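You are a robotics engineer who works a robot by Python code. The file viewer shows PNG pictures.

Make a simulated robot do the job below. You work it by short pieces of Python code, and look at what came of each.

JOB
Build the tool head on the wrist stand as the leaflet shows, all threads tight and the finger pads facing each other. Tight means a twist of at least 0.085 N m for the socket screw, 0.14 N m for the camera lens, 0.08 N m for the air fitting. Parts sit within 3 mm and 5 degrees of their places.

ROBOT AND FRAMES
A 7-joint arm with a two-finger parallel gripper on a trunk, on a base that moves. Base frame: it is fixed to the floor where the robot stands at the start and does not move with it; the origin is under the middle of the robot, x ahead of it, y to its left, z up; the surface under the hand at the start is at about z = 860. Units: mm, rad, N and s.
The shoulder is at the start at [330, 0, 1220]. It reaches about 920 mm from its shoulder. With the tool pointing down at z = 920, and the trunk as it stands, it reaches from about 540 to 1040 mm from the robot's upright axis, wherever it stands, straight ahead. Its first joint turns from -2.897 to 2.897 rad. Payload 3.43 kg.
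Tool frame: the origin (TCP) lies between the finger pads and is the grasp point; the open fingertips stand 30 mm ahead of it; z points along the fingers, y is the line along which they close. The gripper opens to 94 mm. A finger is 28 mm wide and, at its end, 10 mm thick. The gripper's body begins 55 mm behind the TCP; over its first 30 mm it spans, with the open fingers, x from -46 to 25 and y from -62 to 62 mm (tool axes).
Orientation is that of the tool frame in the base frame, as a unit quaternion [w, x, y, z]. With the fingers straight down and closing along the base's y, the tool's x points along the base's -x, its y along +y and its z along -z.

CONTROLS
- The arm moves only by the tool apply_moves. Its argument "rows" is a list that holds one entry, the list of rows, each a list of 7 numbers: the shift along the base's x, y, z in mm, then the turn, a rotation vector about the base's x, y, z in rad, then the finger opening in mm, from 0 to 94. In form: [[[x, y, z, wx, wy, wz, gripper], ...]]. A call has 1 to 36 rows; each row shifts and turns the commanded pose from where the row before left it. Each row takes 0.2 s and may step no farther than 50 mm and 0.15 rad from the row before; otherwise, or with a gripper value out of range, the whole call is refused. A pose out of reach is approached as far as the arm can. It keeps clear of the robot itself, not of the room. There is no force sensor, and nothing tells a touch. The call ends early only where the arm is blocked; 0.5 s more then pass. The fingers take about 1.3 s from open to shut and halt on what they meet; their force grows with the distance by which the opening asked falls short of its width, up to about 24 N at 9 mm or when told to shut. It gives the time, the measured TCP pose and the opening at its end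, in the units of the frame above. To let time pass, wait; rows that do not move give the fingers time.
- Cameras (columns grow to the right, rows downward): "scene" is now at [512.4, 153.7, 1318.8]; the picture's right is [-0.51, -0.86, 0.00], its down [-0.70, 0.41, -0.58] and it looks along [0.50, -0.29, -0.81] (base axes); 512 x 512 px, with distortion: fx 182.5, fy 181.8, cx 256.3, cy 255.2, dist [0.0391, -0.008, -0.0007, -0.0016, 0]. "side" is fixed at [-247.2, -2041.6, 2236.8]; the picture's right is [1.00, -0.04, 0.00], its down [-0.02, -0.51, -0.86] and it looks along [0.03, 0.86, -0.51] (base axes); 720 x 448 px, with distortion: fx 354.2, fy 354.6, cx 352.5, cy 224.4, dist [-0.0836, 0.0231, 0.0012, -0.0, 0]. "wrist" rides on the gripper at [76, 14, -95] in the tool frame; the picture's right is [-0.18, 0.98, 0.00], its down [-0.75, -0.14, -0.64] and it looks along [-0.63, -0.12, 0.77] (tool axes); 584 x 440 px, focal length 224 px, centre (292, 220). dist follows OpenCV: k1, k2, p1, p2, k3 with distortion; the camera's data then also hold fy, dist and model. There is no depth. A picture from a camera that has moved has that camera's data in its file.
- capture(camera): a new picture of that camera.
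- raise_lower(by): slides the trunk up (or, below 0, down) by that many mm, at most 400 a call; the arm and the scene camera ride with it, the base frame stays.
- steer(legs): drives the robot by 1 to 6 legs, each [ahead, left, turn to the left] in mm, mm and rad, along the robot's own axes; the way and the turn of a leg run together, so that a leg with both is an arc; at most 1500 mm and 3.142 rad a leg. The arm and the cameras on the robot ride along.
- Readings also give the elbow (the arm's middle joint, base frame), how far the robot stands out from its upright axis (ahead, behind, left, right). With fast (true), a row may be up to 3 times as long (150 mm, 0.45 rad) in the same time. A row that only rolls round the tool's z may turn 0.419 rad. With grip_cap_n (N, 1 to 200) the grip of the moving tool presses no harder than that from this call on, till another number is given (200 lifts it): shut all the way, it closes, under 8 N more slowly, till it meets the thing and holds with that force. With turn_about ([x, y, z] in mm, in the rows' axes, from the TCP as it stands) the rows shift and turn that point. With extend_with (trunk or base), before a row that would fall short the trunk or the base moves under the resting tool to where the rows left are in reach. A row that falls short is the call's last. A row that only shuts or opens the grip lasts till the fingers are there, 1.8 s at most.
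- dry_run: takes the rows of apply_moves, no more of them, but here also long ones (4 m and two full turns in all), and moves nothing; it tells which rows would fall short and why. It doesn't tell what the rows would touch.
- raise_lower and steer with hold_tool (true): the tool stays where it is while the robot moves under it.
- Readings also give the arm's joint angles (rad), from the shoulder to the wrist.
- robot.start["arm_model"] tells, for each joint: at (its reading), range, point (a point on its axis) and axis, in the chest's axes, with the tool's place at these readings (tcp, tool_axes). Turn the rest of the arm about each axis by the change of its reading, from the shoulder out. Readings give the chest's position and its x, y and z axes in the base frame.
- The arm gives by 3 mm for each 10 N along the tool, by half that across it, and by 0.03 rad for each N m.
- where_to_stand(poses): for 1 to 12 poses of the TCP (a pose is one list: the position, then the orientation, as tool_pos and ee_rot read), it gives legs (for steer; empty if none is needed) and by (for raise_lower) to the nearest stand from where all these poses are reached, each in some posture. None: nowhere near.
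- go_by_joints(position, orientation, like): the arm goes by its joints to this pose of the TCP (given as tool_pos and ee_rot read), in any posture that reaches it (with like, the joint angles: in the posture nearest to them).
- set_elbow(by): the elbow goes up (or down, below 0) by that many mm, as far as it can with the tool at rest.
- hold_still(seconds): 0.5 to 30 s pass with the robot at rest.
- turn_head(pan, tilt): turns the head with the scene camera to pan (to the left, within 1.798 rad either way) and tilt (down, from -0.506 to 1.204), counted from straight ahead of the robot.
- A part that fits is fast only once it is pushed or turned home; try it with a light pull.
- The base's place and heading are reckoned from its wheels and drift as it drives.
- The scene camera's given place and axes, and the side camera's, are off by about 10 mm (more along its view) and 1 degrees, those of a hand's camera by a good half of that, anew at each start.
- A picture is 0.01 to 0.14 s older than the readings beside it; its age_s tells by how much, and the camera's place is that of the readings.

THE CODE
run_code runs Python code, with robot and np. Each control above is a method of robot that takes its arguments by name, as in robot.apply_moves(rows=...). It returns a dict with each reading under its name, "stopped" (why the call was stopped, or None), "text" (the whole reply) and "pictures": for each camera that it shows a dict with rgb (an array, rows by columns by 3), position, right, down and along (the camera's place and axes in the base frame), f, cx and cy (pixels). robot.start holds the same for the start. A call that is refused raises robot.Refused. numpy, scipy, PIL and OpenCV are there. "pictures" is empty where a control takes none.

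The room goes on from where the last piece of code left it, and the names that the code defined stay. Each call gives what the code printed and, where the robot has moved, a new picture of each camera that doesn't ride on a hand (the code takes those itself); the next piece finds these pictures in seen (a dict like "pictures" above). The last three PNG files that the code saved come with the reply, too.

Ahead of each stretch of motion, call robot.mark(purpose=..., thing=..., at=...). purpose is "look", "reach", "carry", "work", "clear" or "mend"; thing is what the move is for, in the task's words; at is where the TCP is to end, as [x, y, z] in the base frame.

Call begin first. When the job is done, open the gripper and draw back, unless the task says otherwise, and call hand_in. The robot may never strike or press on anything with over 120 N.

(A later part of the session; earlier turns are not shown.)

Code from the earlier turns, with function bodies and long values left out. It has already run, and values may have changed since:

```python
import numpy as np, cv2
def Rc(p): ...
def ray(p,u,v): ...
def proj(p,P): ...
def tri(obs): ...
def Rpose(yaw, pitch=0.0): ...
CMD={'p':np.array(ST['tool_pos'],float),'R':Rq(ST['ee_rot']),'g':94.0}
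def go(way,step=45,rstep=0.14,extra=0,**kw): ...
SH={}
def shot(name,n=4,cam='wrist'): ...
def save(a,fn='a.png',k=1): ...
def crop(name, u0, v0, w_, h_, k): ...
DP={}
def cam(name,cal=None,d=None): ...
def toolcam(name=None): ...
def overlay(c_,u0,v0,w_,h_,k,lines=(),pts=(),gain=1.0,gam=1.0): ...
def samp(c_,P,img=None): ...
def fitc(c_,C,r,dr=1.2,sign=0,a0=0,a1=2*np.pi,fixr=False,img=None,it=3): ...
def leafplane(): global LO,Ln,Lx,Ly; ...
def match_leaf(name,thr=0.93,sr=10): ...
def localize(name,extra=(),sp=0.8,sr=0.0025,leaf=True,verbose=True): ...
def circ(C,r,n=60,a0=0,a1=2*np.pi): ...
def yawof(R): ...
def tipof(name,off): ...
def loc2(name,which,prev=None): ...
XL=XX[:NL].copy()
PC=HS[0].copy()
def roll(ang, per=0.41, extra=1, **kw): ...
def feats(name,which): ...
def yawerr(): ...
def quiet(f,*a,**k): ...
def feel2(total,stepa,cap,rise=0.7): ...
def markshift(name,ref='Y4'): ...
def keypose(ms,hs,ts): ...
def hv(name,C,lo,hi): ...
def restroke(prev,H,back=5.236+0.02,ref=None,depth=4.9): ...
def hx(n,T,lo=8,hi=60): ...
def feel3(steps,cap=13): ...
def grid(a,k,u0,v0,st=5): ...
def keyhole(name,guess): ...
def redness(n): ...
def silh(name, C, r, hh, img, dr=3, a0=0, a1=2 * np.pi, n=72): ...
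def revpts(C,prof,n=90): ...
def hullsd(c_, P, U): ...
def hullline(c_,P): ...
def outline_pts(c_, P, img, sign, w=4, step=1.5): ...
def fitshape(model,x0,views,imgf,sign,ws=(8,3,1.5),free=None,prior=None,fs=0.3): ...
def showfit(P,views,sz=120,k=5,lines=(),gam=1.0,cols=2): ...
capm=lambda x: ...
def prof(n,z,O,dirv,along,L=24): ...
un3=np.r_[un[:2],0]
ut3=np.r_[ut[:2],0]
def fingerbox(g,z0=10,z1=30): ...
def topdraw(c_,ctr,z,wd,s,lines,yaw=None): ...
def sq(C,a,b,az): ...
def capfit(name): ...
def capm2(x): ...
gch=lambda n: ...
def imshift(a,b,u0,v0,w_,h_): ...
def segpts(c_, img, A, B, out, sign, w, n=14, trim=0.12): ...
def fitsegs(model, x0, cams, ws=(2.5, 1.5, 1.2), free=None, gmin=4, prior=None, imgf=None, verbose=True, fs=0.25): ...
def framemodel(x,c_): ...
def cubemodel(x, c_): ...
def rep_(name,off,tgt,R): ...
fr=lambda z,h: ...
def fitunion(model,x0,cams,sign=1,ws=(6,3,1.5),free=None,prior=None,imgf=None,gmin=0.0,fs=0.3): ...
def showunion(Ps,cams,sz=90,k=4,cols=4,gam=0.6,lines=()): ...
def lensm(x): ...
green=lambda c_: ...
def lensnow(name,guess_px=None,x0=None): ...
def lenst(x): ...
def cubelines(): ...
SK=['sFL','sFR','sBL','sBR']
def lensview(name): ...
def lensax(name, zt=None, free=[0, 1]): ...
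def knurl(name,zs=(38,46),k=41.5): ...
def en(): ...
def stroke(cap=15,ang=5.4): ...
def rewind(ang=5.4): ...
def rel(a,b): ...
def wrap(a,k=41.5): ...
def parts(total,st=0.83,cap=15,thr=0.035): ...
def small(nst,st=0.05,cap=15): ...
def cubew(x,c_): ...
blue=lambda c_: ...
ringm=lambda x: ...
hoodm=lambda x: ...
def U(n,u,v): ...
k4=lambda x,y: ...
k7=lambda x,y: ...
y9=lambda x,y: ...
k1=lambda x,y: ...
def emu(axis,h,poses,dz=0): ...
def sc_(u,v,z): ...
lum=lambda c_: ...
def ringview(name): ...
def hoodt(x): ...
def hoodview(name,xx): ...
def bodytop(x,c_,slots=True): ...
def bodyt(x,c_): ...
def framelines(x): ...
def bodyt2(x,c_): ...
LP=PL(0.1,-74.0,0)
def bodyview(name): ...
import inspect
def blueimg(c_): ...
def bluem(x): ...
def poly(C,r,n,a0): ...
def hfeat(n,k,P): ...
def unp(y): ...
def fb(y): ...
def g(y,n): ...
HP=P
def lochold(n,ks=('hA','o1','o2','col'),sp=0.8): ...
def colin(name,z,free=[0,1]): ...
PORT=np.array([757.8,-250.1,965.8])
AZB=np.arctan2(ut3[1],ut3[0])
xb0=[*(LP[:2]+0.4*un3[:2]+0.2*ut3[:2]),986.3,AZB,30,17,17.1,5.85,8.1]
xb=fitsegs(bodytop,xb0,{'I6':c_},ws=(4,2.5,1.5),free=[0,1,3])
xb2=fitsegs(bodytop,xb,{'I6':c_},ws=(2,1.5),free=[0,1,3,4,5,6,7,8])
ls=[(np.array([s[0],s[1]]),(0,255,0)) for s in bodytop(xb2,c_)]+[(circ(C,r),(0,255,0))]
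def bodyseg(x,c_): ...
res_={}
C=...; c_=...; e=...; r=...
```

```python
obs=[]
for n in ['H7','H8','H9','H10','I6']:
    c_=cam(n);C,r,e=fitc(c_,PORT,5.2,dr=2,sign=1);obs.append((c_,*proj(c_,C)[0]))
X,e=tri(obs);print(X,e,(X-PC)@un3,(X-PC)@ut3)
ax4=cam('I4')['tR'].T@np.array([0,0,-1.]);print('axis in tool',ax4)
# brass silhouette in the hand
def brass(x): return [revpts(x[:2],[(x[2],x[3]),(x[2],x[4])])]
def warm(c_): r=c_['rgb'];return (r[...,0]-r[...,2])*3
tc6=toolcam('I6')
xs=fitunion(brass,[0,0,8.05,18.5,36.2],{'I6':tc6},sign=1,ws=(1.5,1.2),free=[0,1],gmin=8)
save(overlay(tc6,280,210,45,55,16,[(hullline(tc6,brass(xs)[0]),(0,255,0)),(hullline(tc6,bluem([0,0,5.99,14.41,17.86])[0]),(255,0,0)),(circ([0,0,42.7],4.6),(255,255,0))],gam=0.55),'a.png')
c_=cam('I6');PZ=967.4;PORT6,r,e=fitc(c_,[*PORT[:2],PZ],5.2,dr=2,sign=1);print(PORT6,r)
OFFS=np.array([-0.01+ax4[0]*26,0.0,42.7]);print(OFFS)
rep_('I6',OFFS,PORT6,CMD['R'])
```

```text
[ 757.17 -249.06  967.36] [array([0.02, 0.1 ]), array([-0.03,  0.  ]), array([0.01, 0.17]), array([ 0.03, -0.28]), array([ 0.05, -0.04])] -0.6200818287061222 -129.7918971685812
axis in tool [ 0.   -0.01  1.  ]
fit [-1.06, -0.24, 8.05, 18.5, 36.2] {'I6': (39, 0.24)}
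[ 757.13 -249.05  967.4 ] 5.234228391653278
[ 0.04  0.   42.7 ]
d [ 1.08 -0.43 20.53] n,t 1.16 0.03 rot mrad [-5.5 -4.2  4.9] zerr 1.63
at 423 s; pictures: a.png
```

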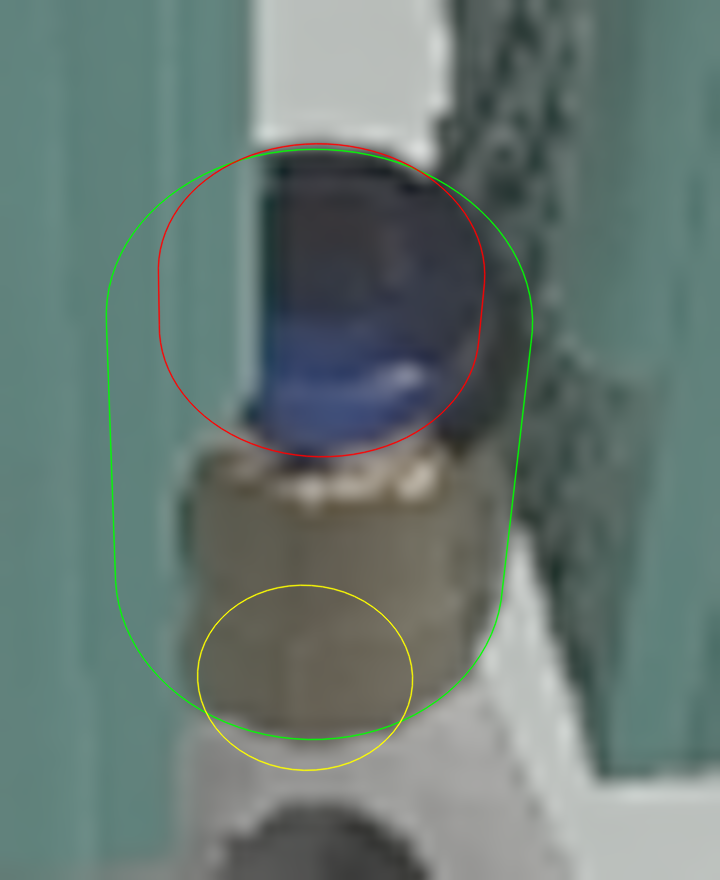

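```python
BD=[30.4,16.96,17.0,5.95,8.17]
def bodyfit(name,x0,free=[0,1,2,3],ws=(4,2.5,1.5),verbose=True):
    return fitsegs(bodytop,[*x0[:4],*BD],{name:cam(name)},ws=ws,free=free,verbose=verbose)
xI6=bodyfit('I6',xb2)
def bframe(x): u=np.array([np.cos(x[3]),np.sin(x[3]),0]);return np.array(x[:3]),np.c_[u,[-u[1],u[0],0],[0,0,1]]
o_,B_=bframe(xI6);PREL=B_.T@(PORT6-o_);print('port in body',PREL)
OFFS=np.array([0.0,0.0,41.0])
def portrel(name,prev=None):
    x=bodyfit(name,xI6 if prev is None else prev);o_,B_=bframe(x);P=o_+B_@PREL;d=rep_(name,OFFS,P,CMD['R']);return d,x
d=tipof('I6',OFFS)-PORT6
go([(CMD['p']-np.r_[0.8*d[:2],18.0],CMD['R'],0)],step=9,extra=1,grip_cap_n=20)
shot('I7',8);DP['I7']=DP['I6'].copy();d,x=portrel('I7');c_=cam('I7')
o_,B_=bframe(x)
save(overlay(c_,255,200,190,240,4,[(np.array([s[0],s[1]]),(0,255,0)) for s in bodytop(x,c_)]+[(circ(o_+B_@PREL,5.2),(255,0,0))],gam=0.55),'a.png')
```

```text
fit [779.527, -197.828, 986.352, 1.161, 30.4, 16.96, 17.0, 5.95, 8.17] {'I6': (168, 0.12)}
port in body [-55.91   0.12 -18.95]
t 423.8 tcp [ 756.5 -249.4 1011.3] err [0.04 0.84 0.3 ] rerr(mrad) [-4.26 -4.67 -3.43] open 14.9 q [-2.   -1.05  1.17  2.3   0.93 -1.65 -2.75] stopped None
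fit [779.493, -197.949, 985.118, 1.158, 30.4, 16.96, 17.0, 5.95, 8.17] {'I7': (168, 0.2)}
d [0.23 0.33 4.05] n,t 0.08 0.39 rot mrad [-3.  -3.8  1.2] zerr 0.21
at 424 s; pictures: scene, side, a.png
```

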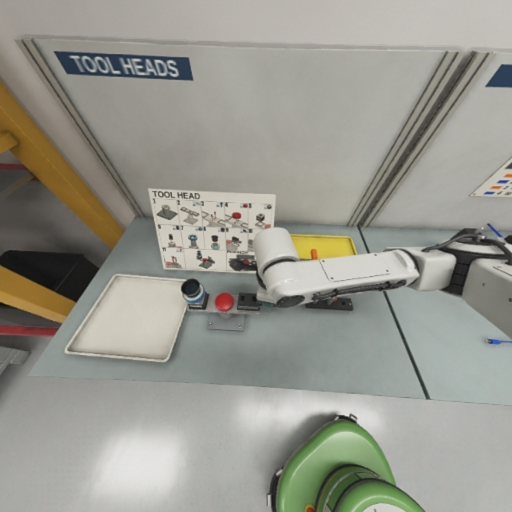

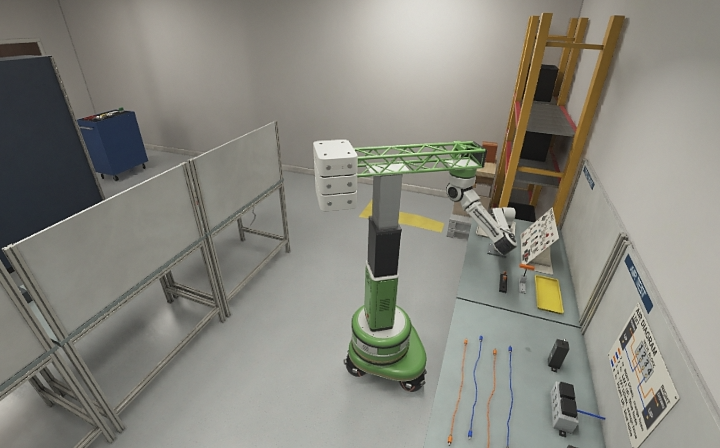

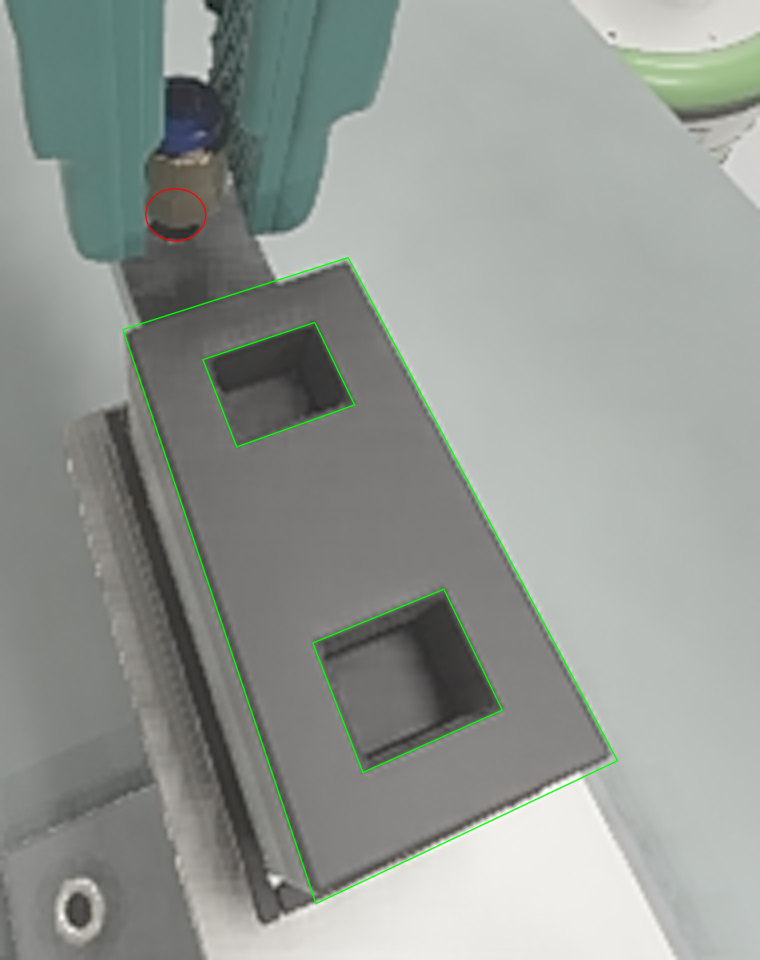

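```python
xI7=x
go([(CMD['p']-np.r_[0.7*d[:2],6.0],CMD['R'],0)],step=2.5,extra=1,grip_cap_n=20)
shot('I8',8);DP['I8']=DP['I7'].copy();d,x=portrel('I8',xI7);c_=cam('I8');xI8=x
print('height above body top',c_['tp'][2]-x[2],'cmd',CMD['p'][2])
ims=[]
for n,xx in (('I7',xI7),('I8',xI8)):
    o_,B_=bframe(xx);ims.append(overlay(cam(n),278,210,48,62,13,[(circ(o_+B_@PREL,5.2),(255,0,0))],gam=0.5))
save(np.hstack(ims),'a.png')
```

```text
t 424.7 tcp [ 757.9 -249.  1006.6] err [1.6  1.47 1.6 ] rerr(mrad) [-5.03 -7.39 -3.43] open 14.9 q [-2.   -1.05  1.16  2.29  0.91 -1.64 -2.75] stopped None
fit [779.852, -197.335, 984.617, 1.161, 30.4, 16.96, 17.0, 5.95, 8.17] {'I8': (167, 0.2)}
d [ 0.64 -0.27 -0.49] n,t 0.69 0.0 rot mrad [-5.  -7.7  4. ] zerr 1.17
height above body top 21.554076680814433 cmd 1005.0
at 425 s; pictures: scene, side, a.png
```

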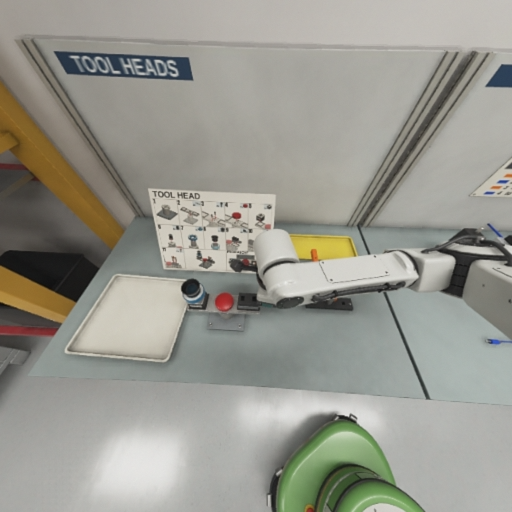

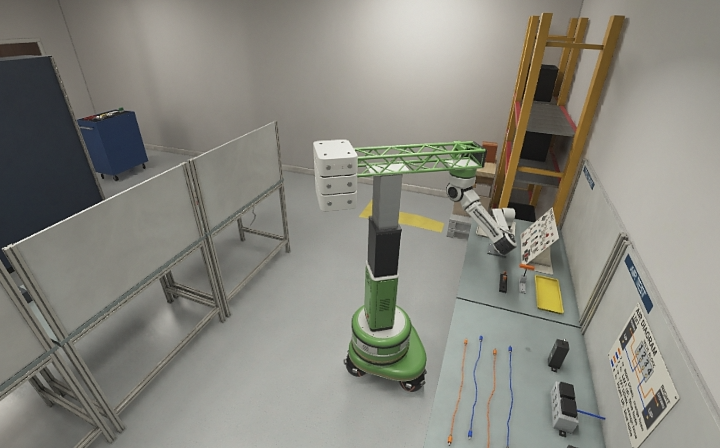

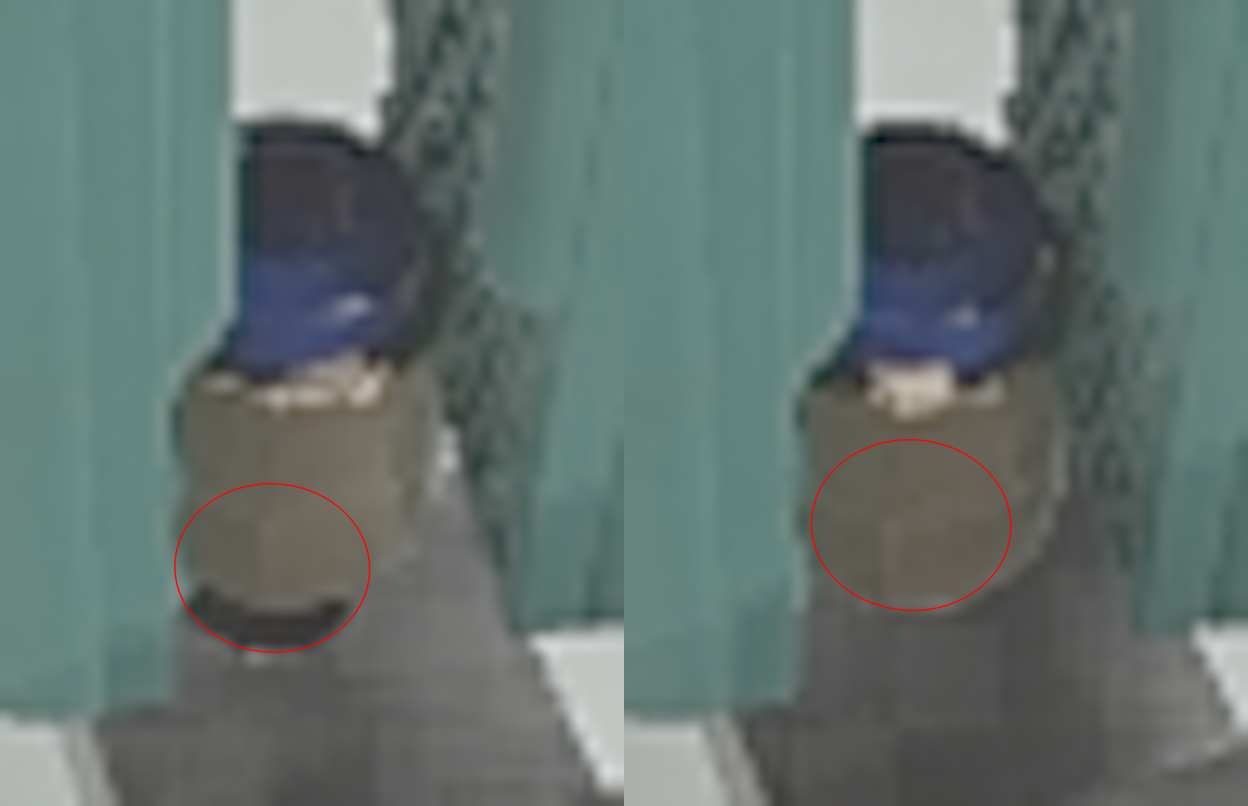

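```python
go([(CMD['p']-0.8*un3+[0,0,0.2],CMD['R'],0)],extra=2,grip_cap_n=20)
shot('I9',8);DP['I9']=DP['I7'].copy();d,x=portrel('I9',xI8);c_=cam('I9');xI9=x
print('height above body top',c_['tp'][2]-x[2],'cmd',CMD['p'][2])
ims=[]
for n,xx in (('I8',xI8),('I9',xI9)):
    o_,B_=bframe(xx);ims.append(overlay(cam(n),278,210,48,62,13,[(circ(o_+B_@PREL,5.2),(255,0,0))],gam=0.5))
save(np.hstack(ims),'a.png')
```

```text
t 425.4 tcp [ 757.9 -249.  1006.6] err [2.34 1.15 1.4 ] rerr(mrad) [-5.03 -7.39 -3.43] open 14.9 q [-2.   -1.05  1.16  2.29  0.91 -1.64 -2.75] stopped None
fit [779.851, -197.341, 984.58, 1.161, 30.4, 16.96, 17.0, 5.95, 8.17] {'I9': (167, 0.2)}
d [ 0.64 -0.27 -0.45] n,t 0.69 0.0 rot mrad [-5.1 -7.6  4. ] zerr 0.97
height above body top 21.59328590569237 cmd 1005.2
at 425 s; pictures: scene, side, a.png
```

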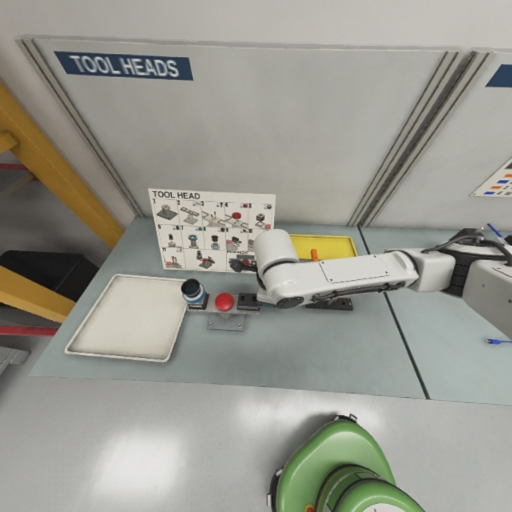

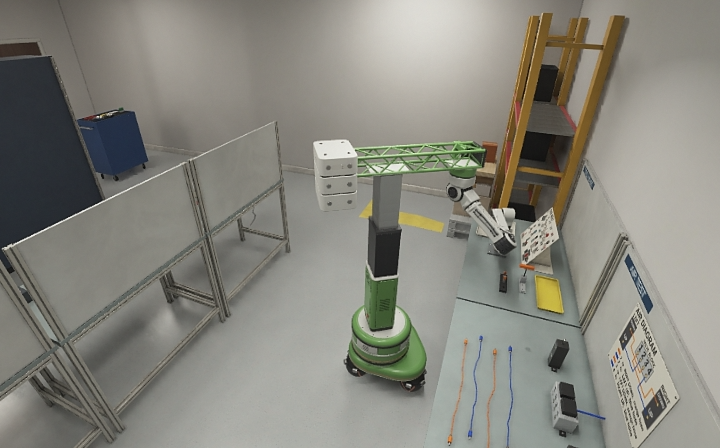

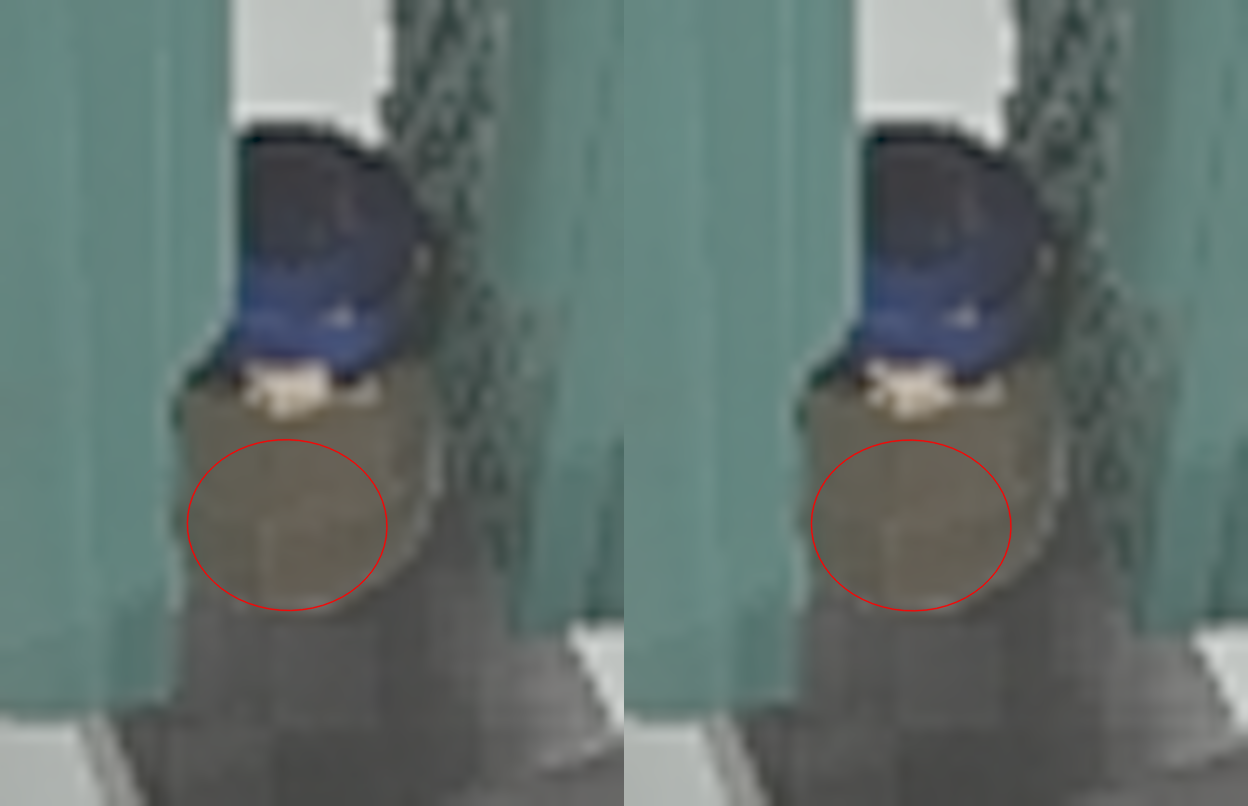

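```python
robot.mark(purpose='work',thing='air fitting',at=[757.1,-249.1,1002.0])
roll(np.pi/6,per=0.27,extra=1,grip_cap_n=20)
shot('I10',8);DP['I10']=DP['I7'].copy();d,x=portrel('I10',xI9);c_=cam('I10');xI10=x
print('height above body top',c_['tp'][2]-x[2],'cmd',CMD['p'][2])
o_,B_=bframe(x)
save(overlay(c_,170,200,230,240,4,[(np.array([s[0],s[1]]),(0,255,0)) for s in bodytop(x,c_)]+[(circ(o_+B_@PREL,5.2),(255,0,0))],gam=0.55),'b.png')
ims=[]
for n,xx in (('I9',xI9),('I10',xI10)):
    o_,B_=bframe(xx);ims.append(overlay(cam(n),278,210,48,62,13,[(circ(o_+B_@PREL,5.2),(255,0,0))],gam=0.5))
save(np.hstack(ims),'a.png')
```

```text
t 426.2 tcp [ 757.8 -248.9 1006.5] err [2.24 1.25 1.3 ] rerr(mrad) [-10.66  -6.82   4.37] open 14.9 q [-1.96 -0.92  1.21  2.29  0.85 -1.76 -2.32] stopped None
fit [780.33, -197.328, 983.862, 1.147, 30.4, 16.96, 17.0, 5.95, 8.17] {'I10': (168, 0.26)}
d [ 1.61 -0.93  0.68] n,t 1.85 -0.22 rot mrad [-6.7 -7.   9.7] zerr 1.38
height above body top 22.722115018141835 cmd 1005.2
at 426 s; pictures: scene, side, b.png, a.png
```

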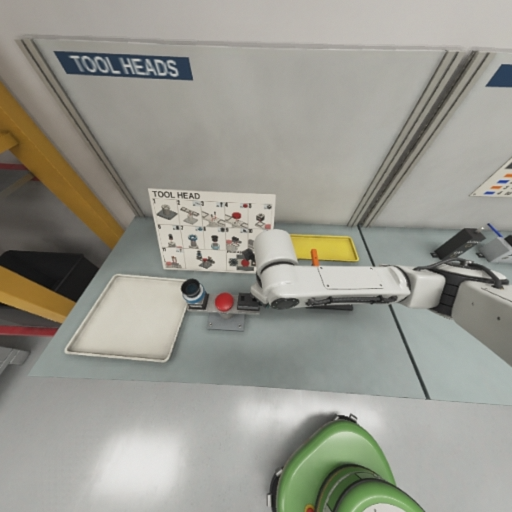

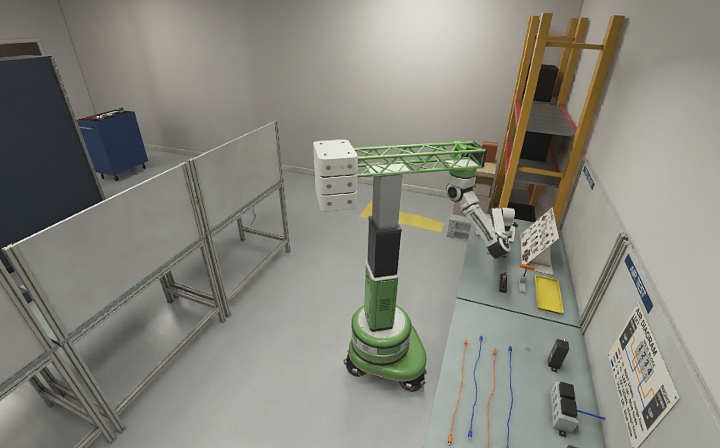

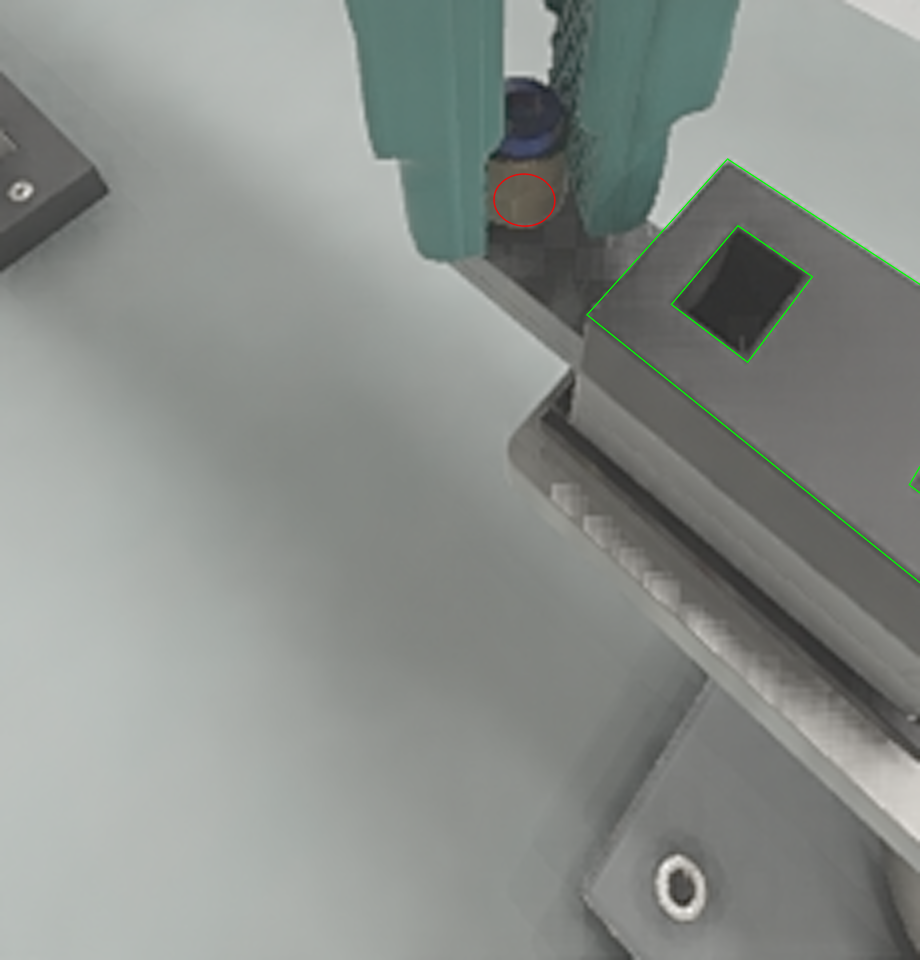

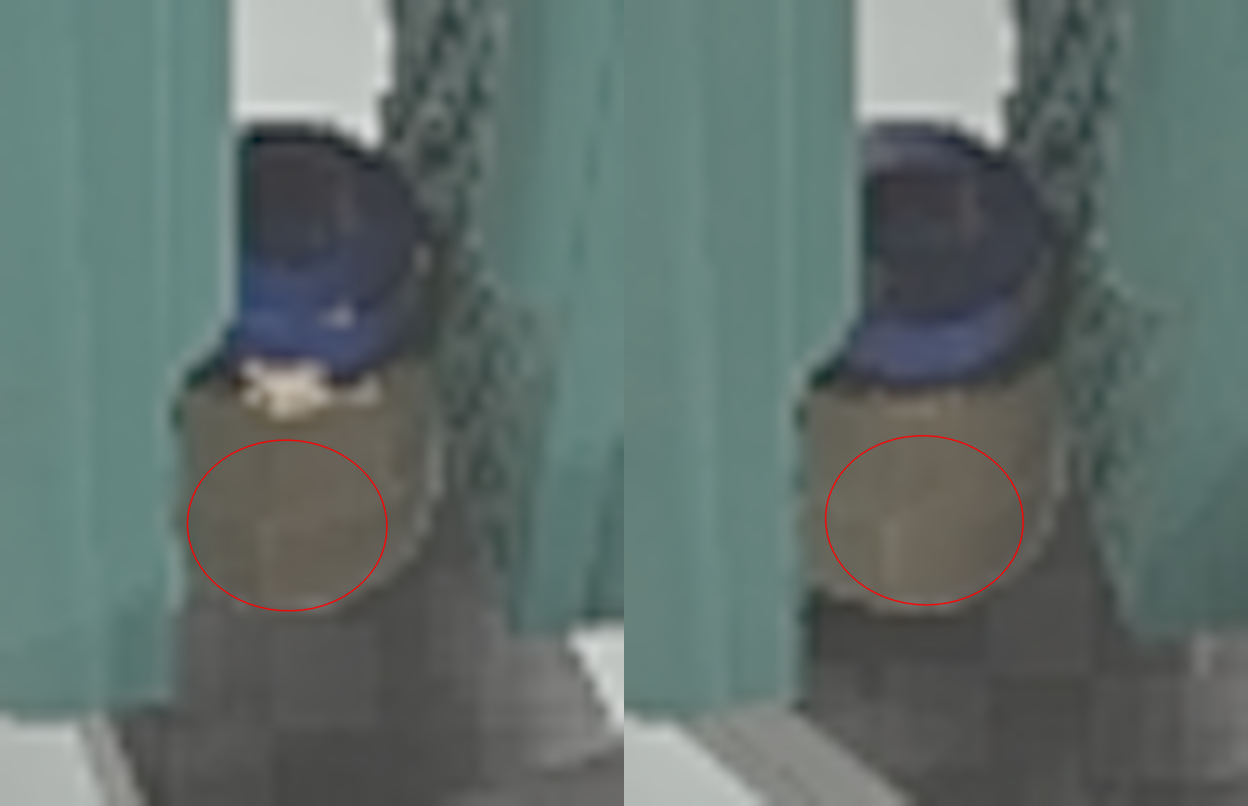

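```python
PORT=np.array([757.15,-249.06,967.4])
def loc3(n,prev=None,ks=('hB',),verbose=True):
    if prev: DP[n]=DP[prev].copy()
    for it in range(2):
        ex=feats(n,SK);c_=cam(n)
        for k in ks:
            u=proj(c_,HP[k])[0]
            if 8<u[0]<576 and 8<u[1]<432 and ((HP[k]-c_['position'])@Rc(c_))[2]>0:
                try:
                    u2,s=hfeat(n,k,HP[k])
                    if s<0.4 and np.linalg.norm(u2-u)<3: ex.append((HP[k],u2,s,k))
                except Exception: pass
        if it==1 and verbose: print([e[3] for e in ex],end=' ')
        localize(n,ex,verbose=verbose and it==1)
    return cam(n)
for n in ['I6','I7','I8','I9','I10']:
    c_=loc3(n);rep_(n,OFFS,PORT,Rpose(yawof(c_['tR'])));print('   z',c_['tp'][2].round(2))
save(SH['I10']['rgb'][::-1,::-1],'a.png',2)
```

```text
['sBR', 'hB'] I6 n 7 d [ 0.33  0.47 -0.81  1.5  -0.61  4.55] sd [0.28 0.34 0.32] med 0.07 extra [0.07 0.25]
d [ 0.96 -0.5  22.12] n,t 1.08 -0.08 rot mrad [-4.9 -5.   0. ] zerr 25.31
   z 1030.51
['sBR', 'hB'] I7 n 7 d [ 0.19  0.45  0.38  0.08 -1.26  6.88] sd [0.26 0.32 0.33] med 0.08 extra [0.07 0.27]
d [-0.14  0.14  3.89] n,t -0.19 0.07 rot mrad [-3.8 -5.2  0. ] zerr 7.09
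   z 1012.29
['sBR', 'hB'] I8 n 6 d [-0.45  0.06  0.27  0.71 -1.69  3.13] sd [0.23 0.3  0.32] med 0.1 extra [0.07 0.33]
d [ 0.15 -0.28 -1.26] n,t 0.25 -0.19 rot mrad [-5.2 -9.6 -0. ] zerr 1.94
   z 1007.14
['sBR', 'hB'] I9 n 6 d [-0.46  0.07  0.32  0.71 -1.76  3.24] sd [0.23 0.3  0.32] med 0.1 extra [0.07 0.3 ]
d [ 0.15 -0.27 -1.21] n,t 0.25 -0.19 rot mrad [-5.3 -9.6 -0. ] zerr 1.99
   z 1007.19
['sBR', 'hB'] I10 n 0 d [-0.83  0.24  0.15  0.82  0.83 10.58] sd [0.32 0.35 0.42] med 0.29 extra [0.08 0.5 ]
d [ 0.38 -0.41 -0.97] n,t 0.51 -0.23 rot mrad [-6.8 -6.4 -0. ] zerr 2.23
   z 1007.43
at 426 s; pictures: a.png
```

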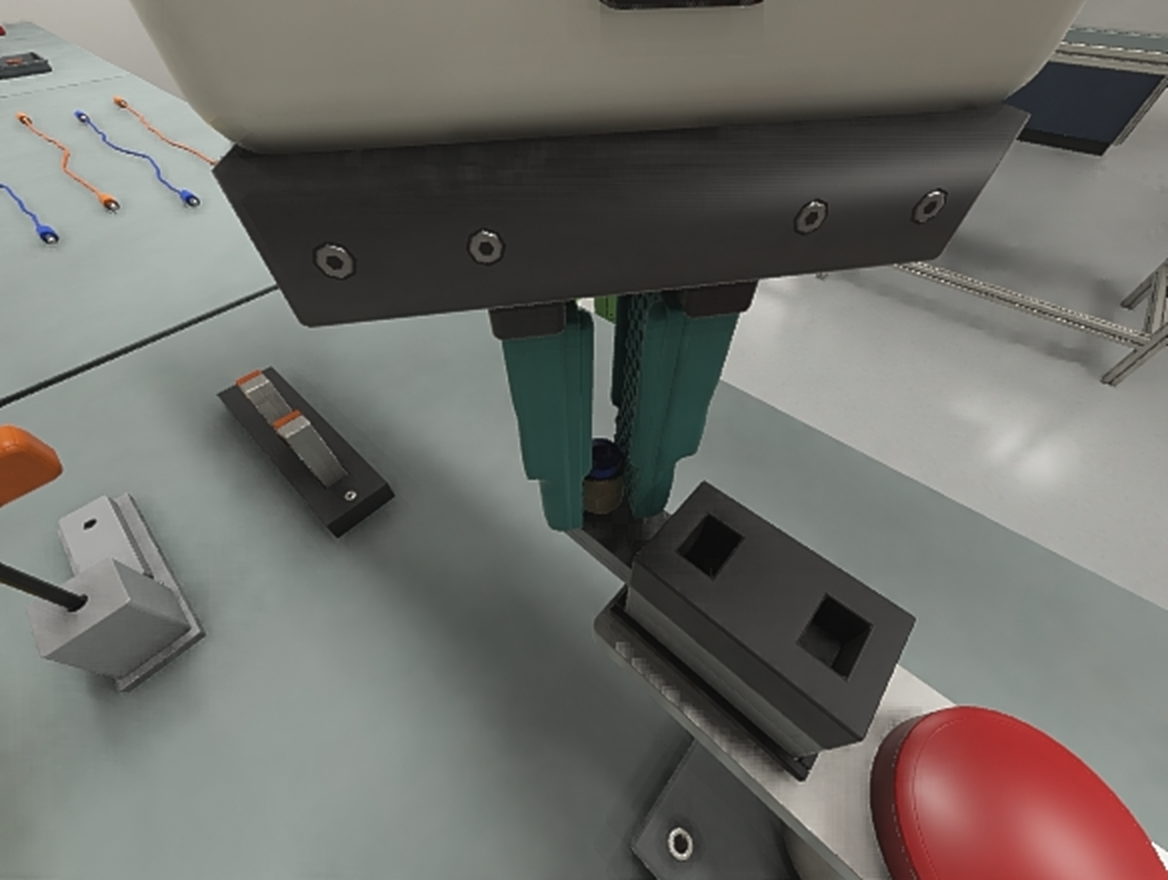

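```python
go([(CMD['p']+[0,0,-1.3],CMD['R'],0)],extra=1,grip_cap_n=20)
shot('I11',8);c_=loc3('I11','I10');rep_('I11',OFFS,PORT,CMD['R']);print(c_['tp'][2])
for n in ('I10','I11'):
    x=bodyfit(n,xI10);print(n,'above body',(cam(n)['tp'][2]-x[2]).round(2))
print('screw',imshift('I10','I11',325,408,30,28),'slot',imshift('I10','I11',335,250,45,45),'slot2',imshift('I10','I11',395,290,50,55))
```

```text
t 426.7 tcp [ 757.8 -248.9 1006.5] err [2.24 1.25 2.6 ] rerr(mrad) [-8.23 -8.27  4.37] open 14.9 q [-1.96 -0.92  1.21  2.29  0.85 -1.76 -2.32] stopped None
['sBR', 'hB'] I11 n 0 d [-0.73  0.22  0.02  0.42  0.89  2.13] sd [0.32 0.35 0.41] med 0.05 extra [0.02 0.07]
d [ 0.49 -0.42 -1.08] n,t 0.62 -0.19 rot mrad [-7.  -7.1  7. ] zerr 3.42
1007.3193972736474
fit [778.739, -197.513, 984.702, 1.153, 30.4, 16.96, 17.0, 5.95, 8.17] {'I10': (168, 0.25)}
I10 above body 22.73
fit [778.66, -197.418, 984.457, 1.154, 30.4, 16.96, 17.0, 5.95, 8.17] {'I11': (167, 0.24)}
I11 above body 22.86
screw [ 1.24 -0.89] slot [ 0.35 -0.44] slot2 [ 0.59 -1.31]
at 427 s; pictures: scene, side
```

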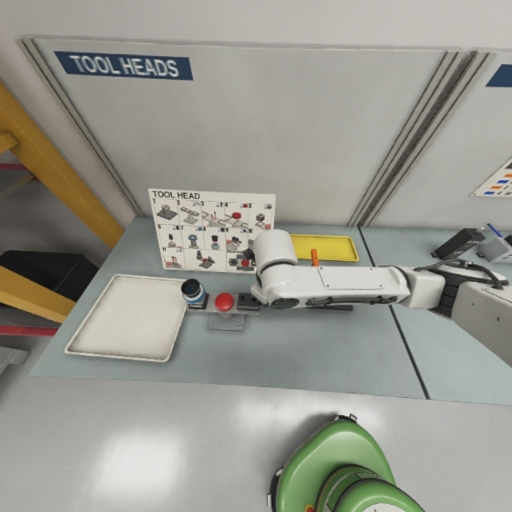

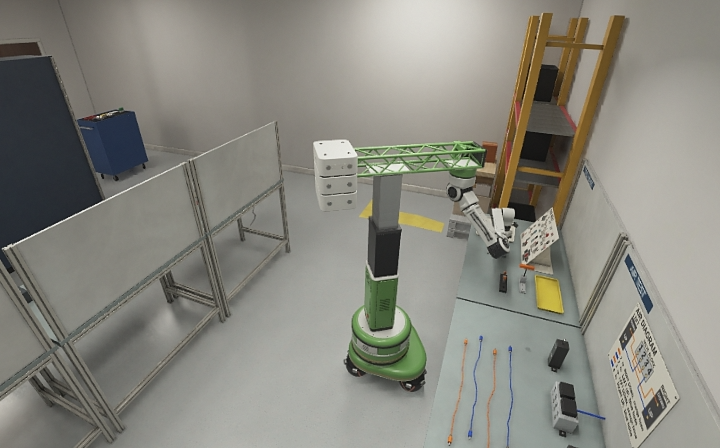

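```python
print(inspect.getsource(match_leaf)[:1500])
ims=[]
for n in ['Y1','Y2','Y9','L1']:
    im=SH[n]['rgb'][::-1,::-1];b=(im[...,2]-0.5*(im[...,0]+im[...,1]))
    if n=='L1': reg=(480,330,45,45)
    else:
        m=(b>25);m[:,120:]=False;m[:200]=False;m[260:]=False;yy,xx=np.nonzero(m);reg=(max(0,int(np.median(xx))-18),int(np.median(yy))-10,45,45)
    ims.append(255*(np.clip(crop(n,*reg,10),0,255)/255)**0.6)
save(np.hstack(ims),'a.png')
c_=lochold('I5',ks=('hA','o1','o2'));az=np.arctan2(*(HP['hB']-HP['hA'])[[1,0]])
ims=[overlay(c_,283,245,36,36,12,[(sq([*HP['col'][:2],873.9],11,11,az),(255,0,0)),(sq([*HP['col'][:2],873.9-d_],10.4,10.4,az),(0,255,0))],gam=0.4) for d_ in (5,6,7,8)]
save(np.hstack(ims),'b.png')
save(np.hstack([255*(np.clip((crop(n,283,228,36,36,14)-20)*1.8,0,255)/255)**0.7 for n in ('I5','I6','I7')]),'c.png')
```

```text
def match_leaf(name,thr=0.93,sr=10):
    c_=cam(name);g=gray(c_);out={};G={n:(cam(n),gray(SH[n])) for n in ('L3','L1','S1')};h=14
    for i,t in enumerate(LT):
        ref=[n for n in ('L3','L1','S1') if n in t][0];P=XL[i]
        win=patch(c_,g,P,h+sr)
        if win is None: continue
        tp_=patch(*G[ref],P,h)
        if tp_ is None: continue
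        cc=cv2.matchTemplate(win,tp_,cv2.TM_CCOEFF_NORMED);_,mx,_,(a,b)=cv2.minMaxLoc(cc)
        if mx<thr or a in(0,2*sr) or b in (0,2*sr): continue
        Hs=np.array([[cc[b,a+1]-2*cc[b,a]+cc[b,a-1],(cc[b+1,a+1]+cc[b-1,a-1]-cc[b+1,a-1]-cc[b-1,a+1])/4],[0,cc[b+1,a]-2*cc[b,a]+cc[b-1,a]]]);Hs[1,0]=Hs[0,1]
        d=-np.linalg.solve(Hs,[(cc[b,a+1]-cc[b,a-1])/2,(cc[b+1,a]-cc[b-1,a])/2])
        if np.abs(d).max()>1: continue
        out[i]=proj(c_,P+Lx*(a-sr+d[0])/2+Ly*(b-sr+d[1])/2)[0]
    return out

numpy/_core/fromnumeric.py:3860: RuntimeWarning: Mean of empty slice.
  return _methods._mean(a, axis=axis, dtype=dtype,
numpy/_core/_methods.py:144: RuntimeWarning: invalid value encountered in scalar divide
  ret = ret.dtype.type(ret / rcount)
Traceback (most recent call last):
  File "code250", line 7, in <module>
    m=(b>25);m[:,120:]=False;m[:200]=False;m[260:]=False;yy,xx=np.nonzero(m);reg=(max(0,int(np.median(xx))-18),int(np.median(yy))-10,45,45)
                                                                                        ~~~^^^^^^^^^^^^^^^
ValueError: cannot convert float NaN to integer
at 427 s; pictures: none, as the robot has not moved
```

```python
ims=[]
for n,reg in [('Y1',(12,205,45,45)),('Y9',(36,212,45,45)),('L1',(478,328,45,45)),('L1',(480,278,45,45))]:
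    ims.append(255*(np.clip(crop(n,*reg,10),0,255)/255)**0.6)
save(np.hstack(ims),'a.png')
c_=lochold('I5',ks=('hA','o1','o2'));az=np.arctan2(*(HP['hB']-HP['hA'])[[1,0]])
ims=[overlay(c_,283,245,36,36,12,[(sq([*HP['col'][:2],873.9],11,11,az),(255,0,0)),(sq([*HP['col'][:2],873.9-d_],10.4,10.4,az),(0,255,0))],gam=0.4) for d_ in (5,6,7,8)]
save(np.hstack(ims),'b.png')
save(np.hstack([255*(np.clip((crop(n,283,228,36,36,14)-20)*1.8,0,255)/255)**0.7 for n in ('I5','I6','I7')]),'c.png')
```

```text
I5 n 0 d [ 0.25  0.06 -0.5   0.28 -0.32  1.42] sd [0.2  0.21 0.35] med 0.15 extra [0.15 0.08 0.15]
at 427 s; pictures: a.png, b.png, c.png
```

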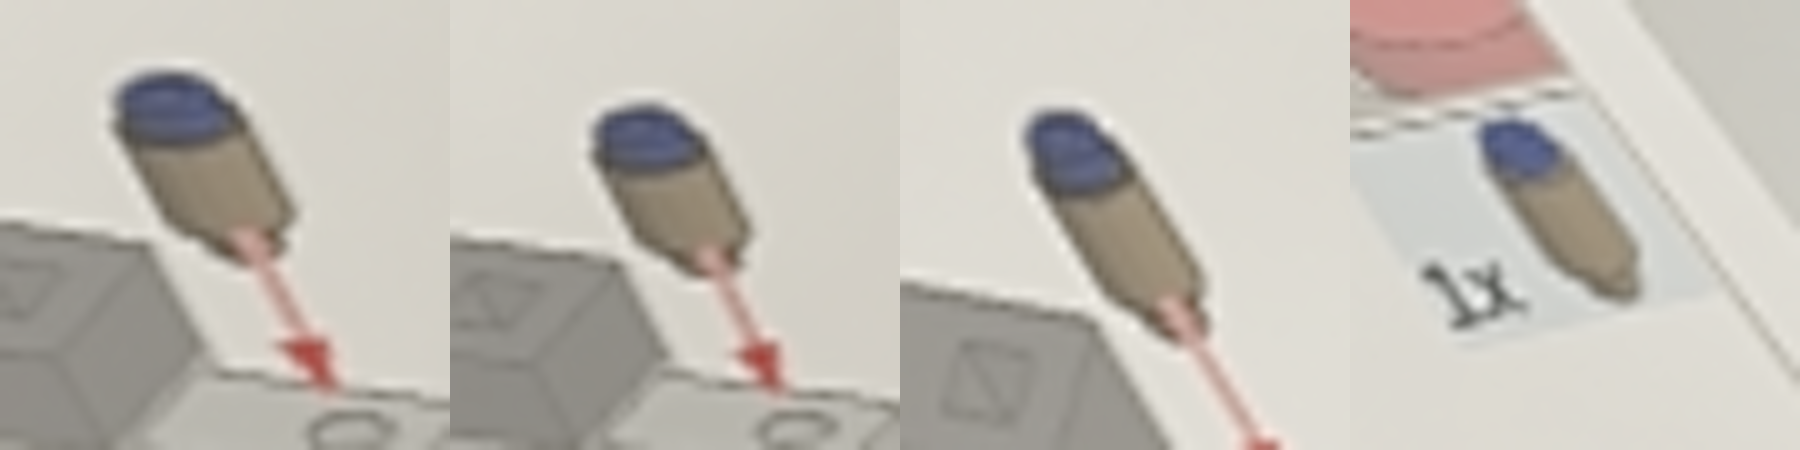

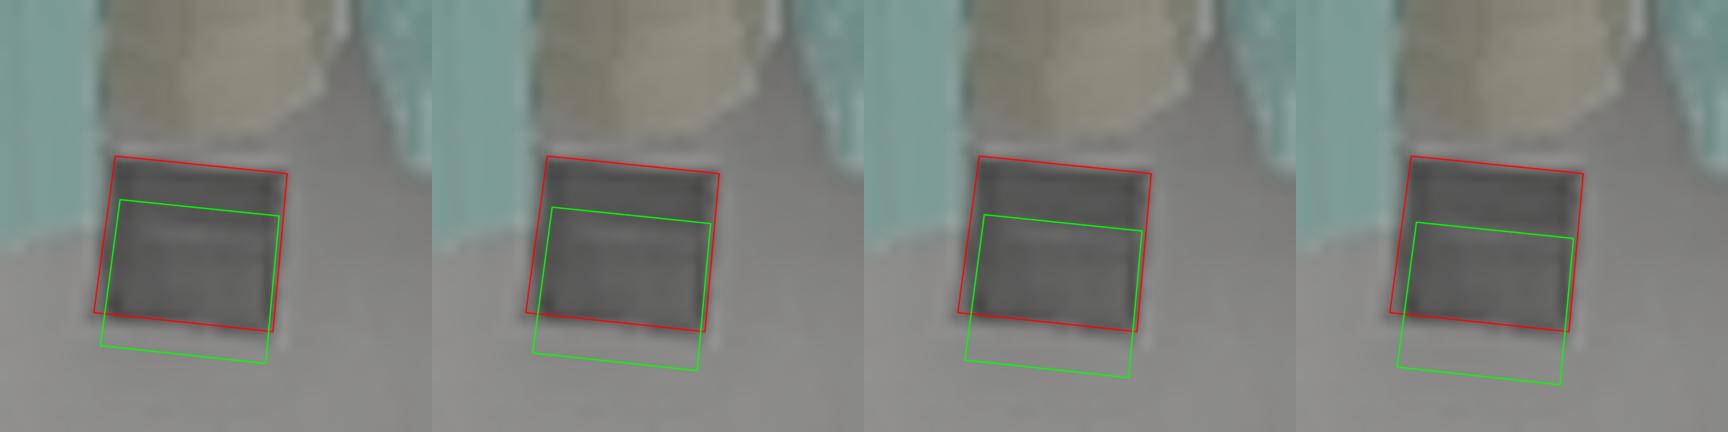

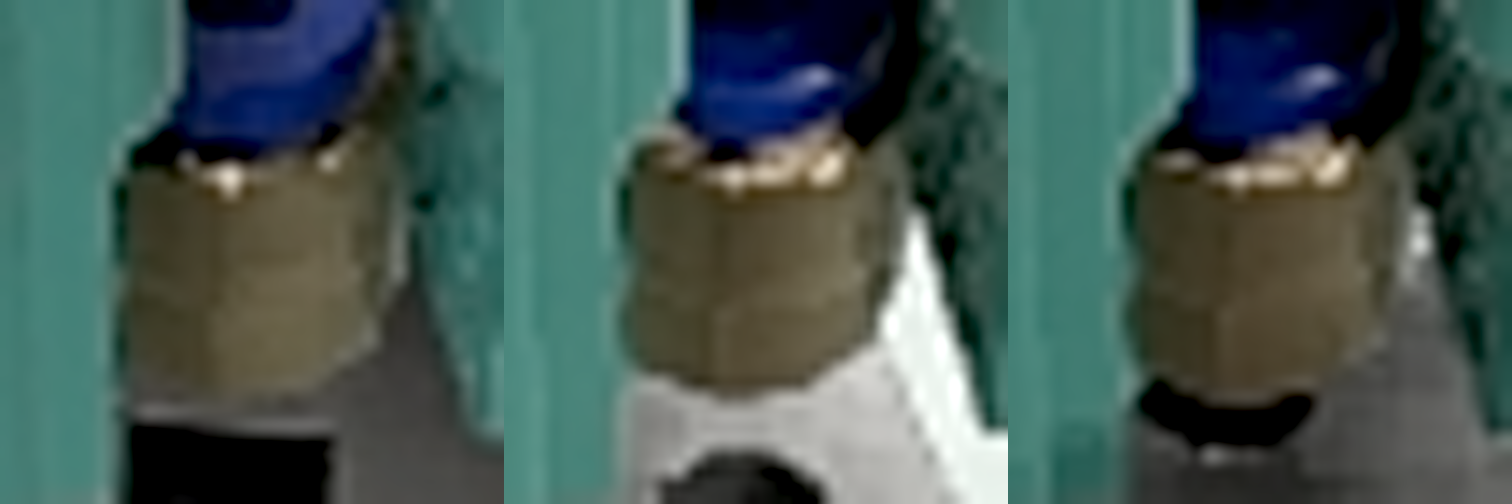

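```python
nl=np.cross(Lx,Ly);O=XL.mean(0)
def onleaf(c_,u,v):
    d_=ray(c_,u,v);o=c_['position'];return o+d_*((O-o)@nl)/(d_@nl)
def rect(n,P,h,s):
    c_=cam(n);g=np.arange(-h*s,h*s)/s;X_,Y_=np.meshgrid(g,g);Q=P+X_[...,None]*Lx+Y_[...,None]*Ly
    return np.stack([samp(c_,Q,c_['rgb'][...,k]) for k in range(3)],-1)
P1_=onleaf(*U('L1',499,350));P2_=onleaf(*U('L1',502,299))
ims=[[rect(n,P,14,16) for n in ('L1','Y1','Y9','F1')] for P in (P1_,P2_)]
save(np.vstack([np.hstack(r) for r in ims]),'a.png')
```

```text
at 427 s; pictures: a.png
```

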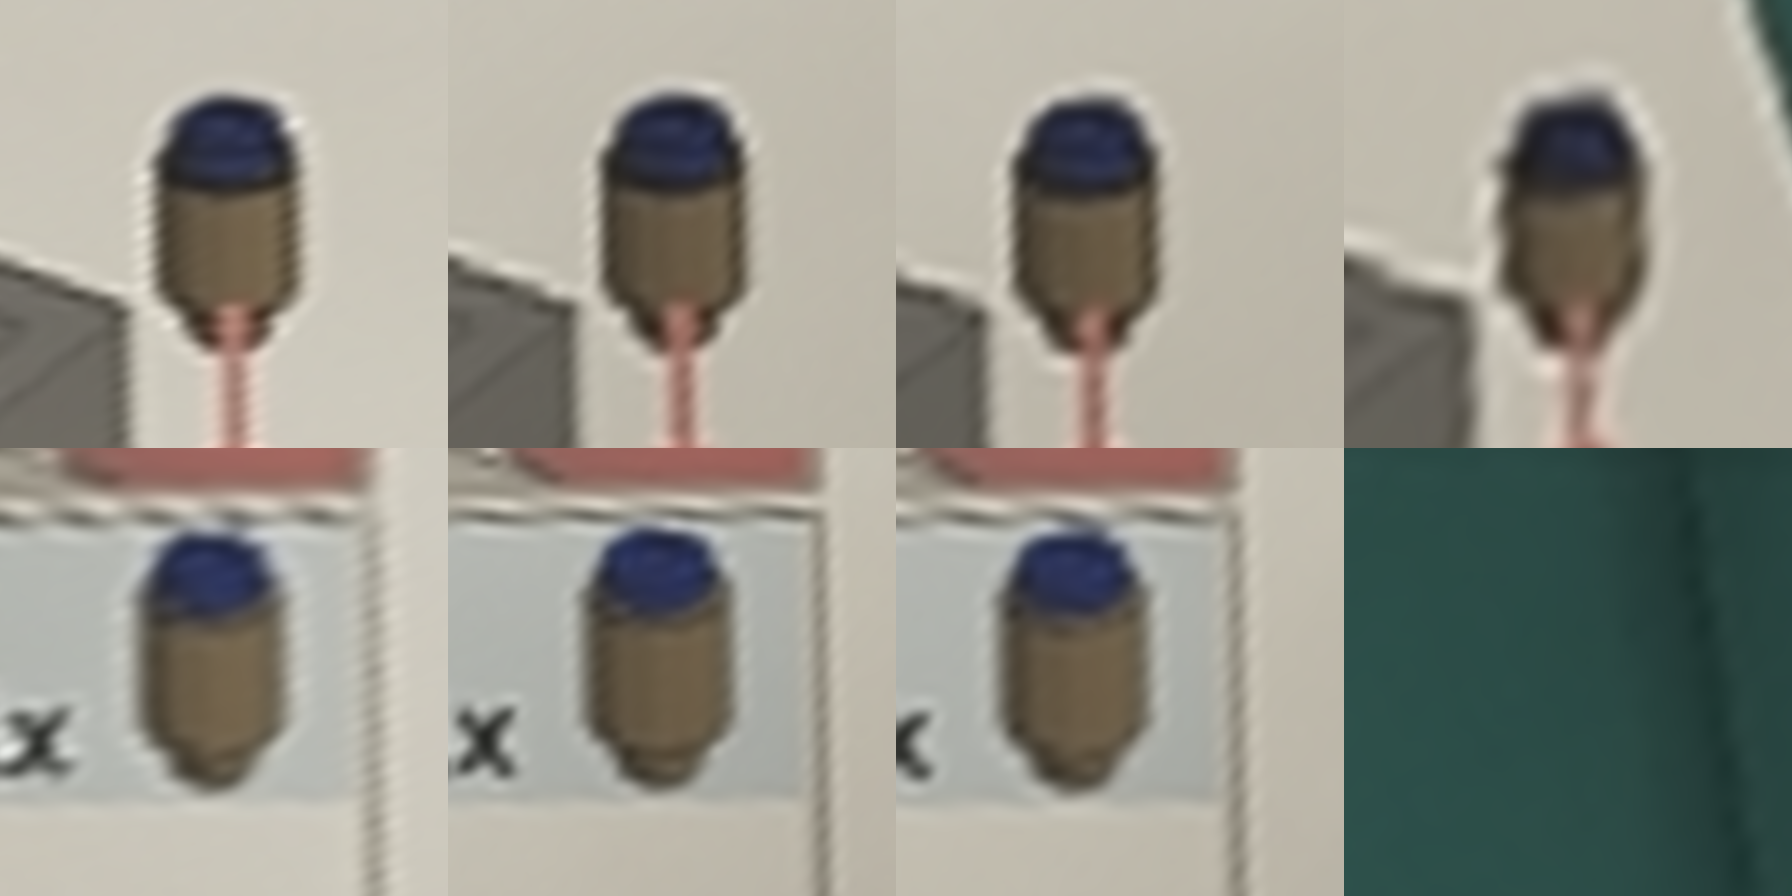

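```python
roll(7*np.pi/6,per=0.41,extra=1,grip_cap_n=20)
shot('I12',8);c_=loc3('I12');rep_('I12',OFFS,PORT,CMD['R']);print(c_['tp'][2],yawof(CMD['R']))
save(SH['I12']['rgb'][::-1,::-1],'a.png',2)
save(np.hstack([overlay(cam(n),268,205,68,72,9,[(circ(PORT,5.2),(255,0,0))],gam=0.5) for n in ('I11','I12')]),'b.png')
```

```text
t 429.0 tcp [ 755.8 -250.  1006.5] err [0.24 0.15 2.6 ] rerr(mrad) [ 1.91 -6.03  2.79] open 14.9 q [-1.93 -0.82  1.25  2.28  0.8  -1.84  1.27] stopped None
Traceback (most recent call last):
  File "code248", line 5, in loc3
    ex=feats(n,SK);c_=cam(n)
  File "code71", line 16, in feats
    return [f for f in _feats(name,which) if not occl(name,f[0])]
                       ~~~~~~^^^^^^^^^^^^
  File "code62", line 14, in feats
    g=cv2.GaussianBlur(top(c_,P,P[2],8,8,5,0).mean(2),(0,0),4)-cv2.GaussianBlur(top(c_,P,P[2],8,8,5,0).mean(2),(0,0),12);j,i=np.unravel_index(g.argmin(),g.shape);P0=topinv(P,P[2],8,8,5,0)(i,j)
                       ~~~^^^^^^^^^^^^^^^^^^^
  File "code22", line 8, in top
    return rect(p,O,ex,-up,wd,ht,s)
TypeError: rect() takes 4 positional arguments but 7 were given
at 429 s; pictures: scene, side
```

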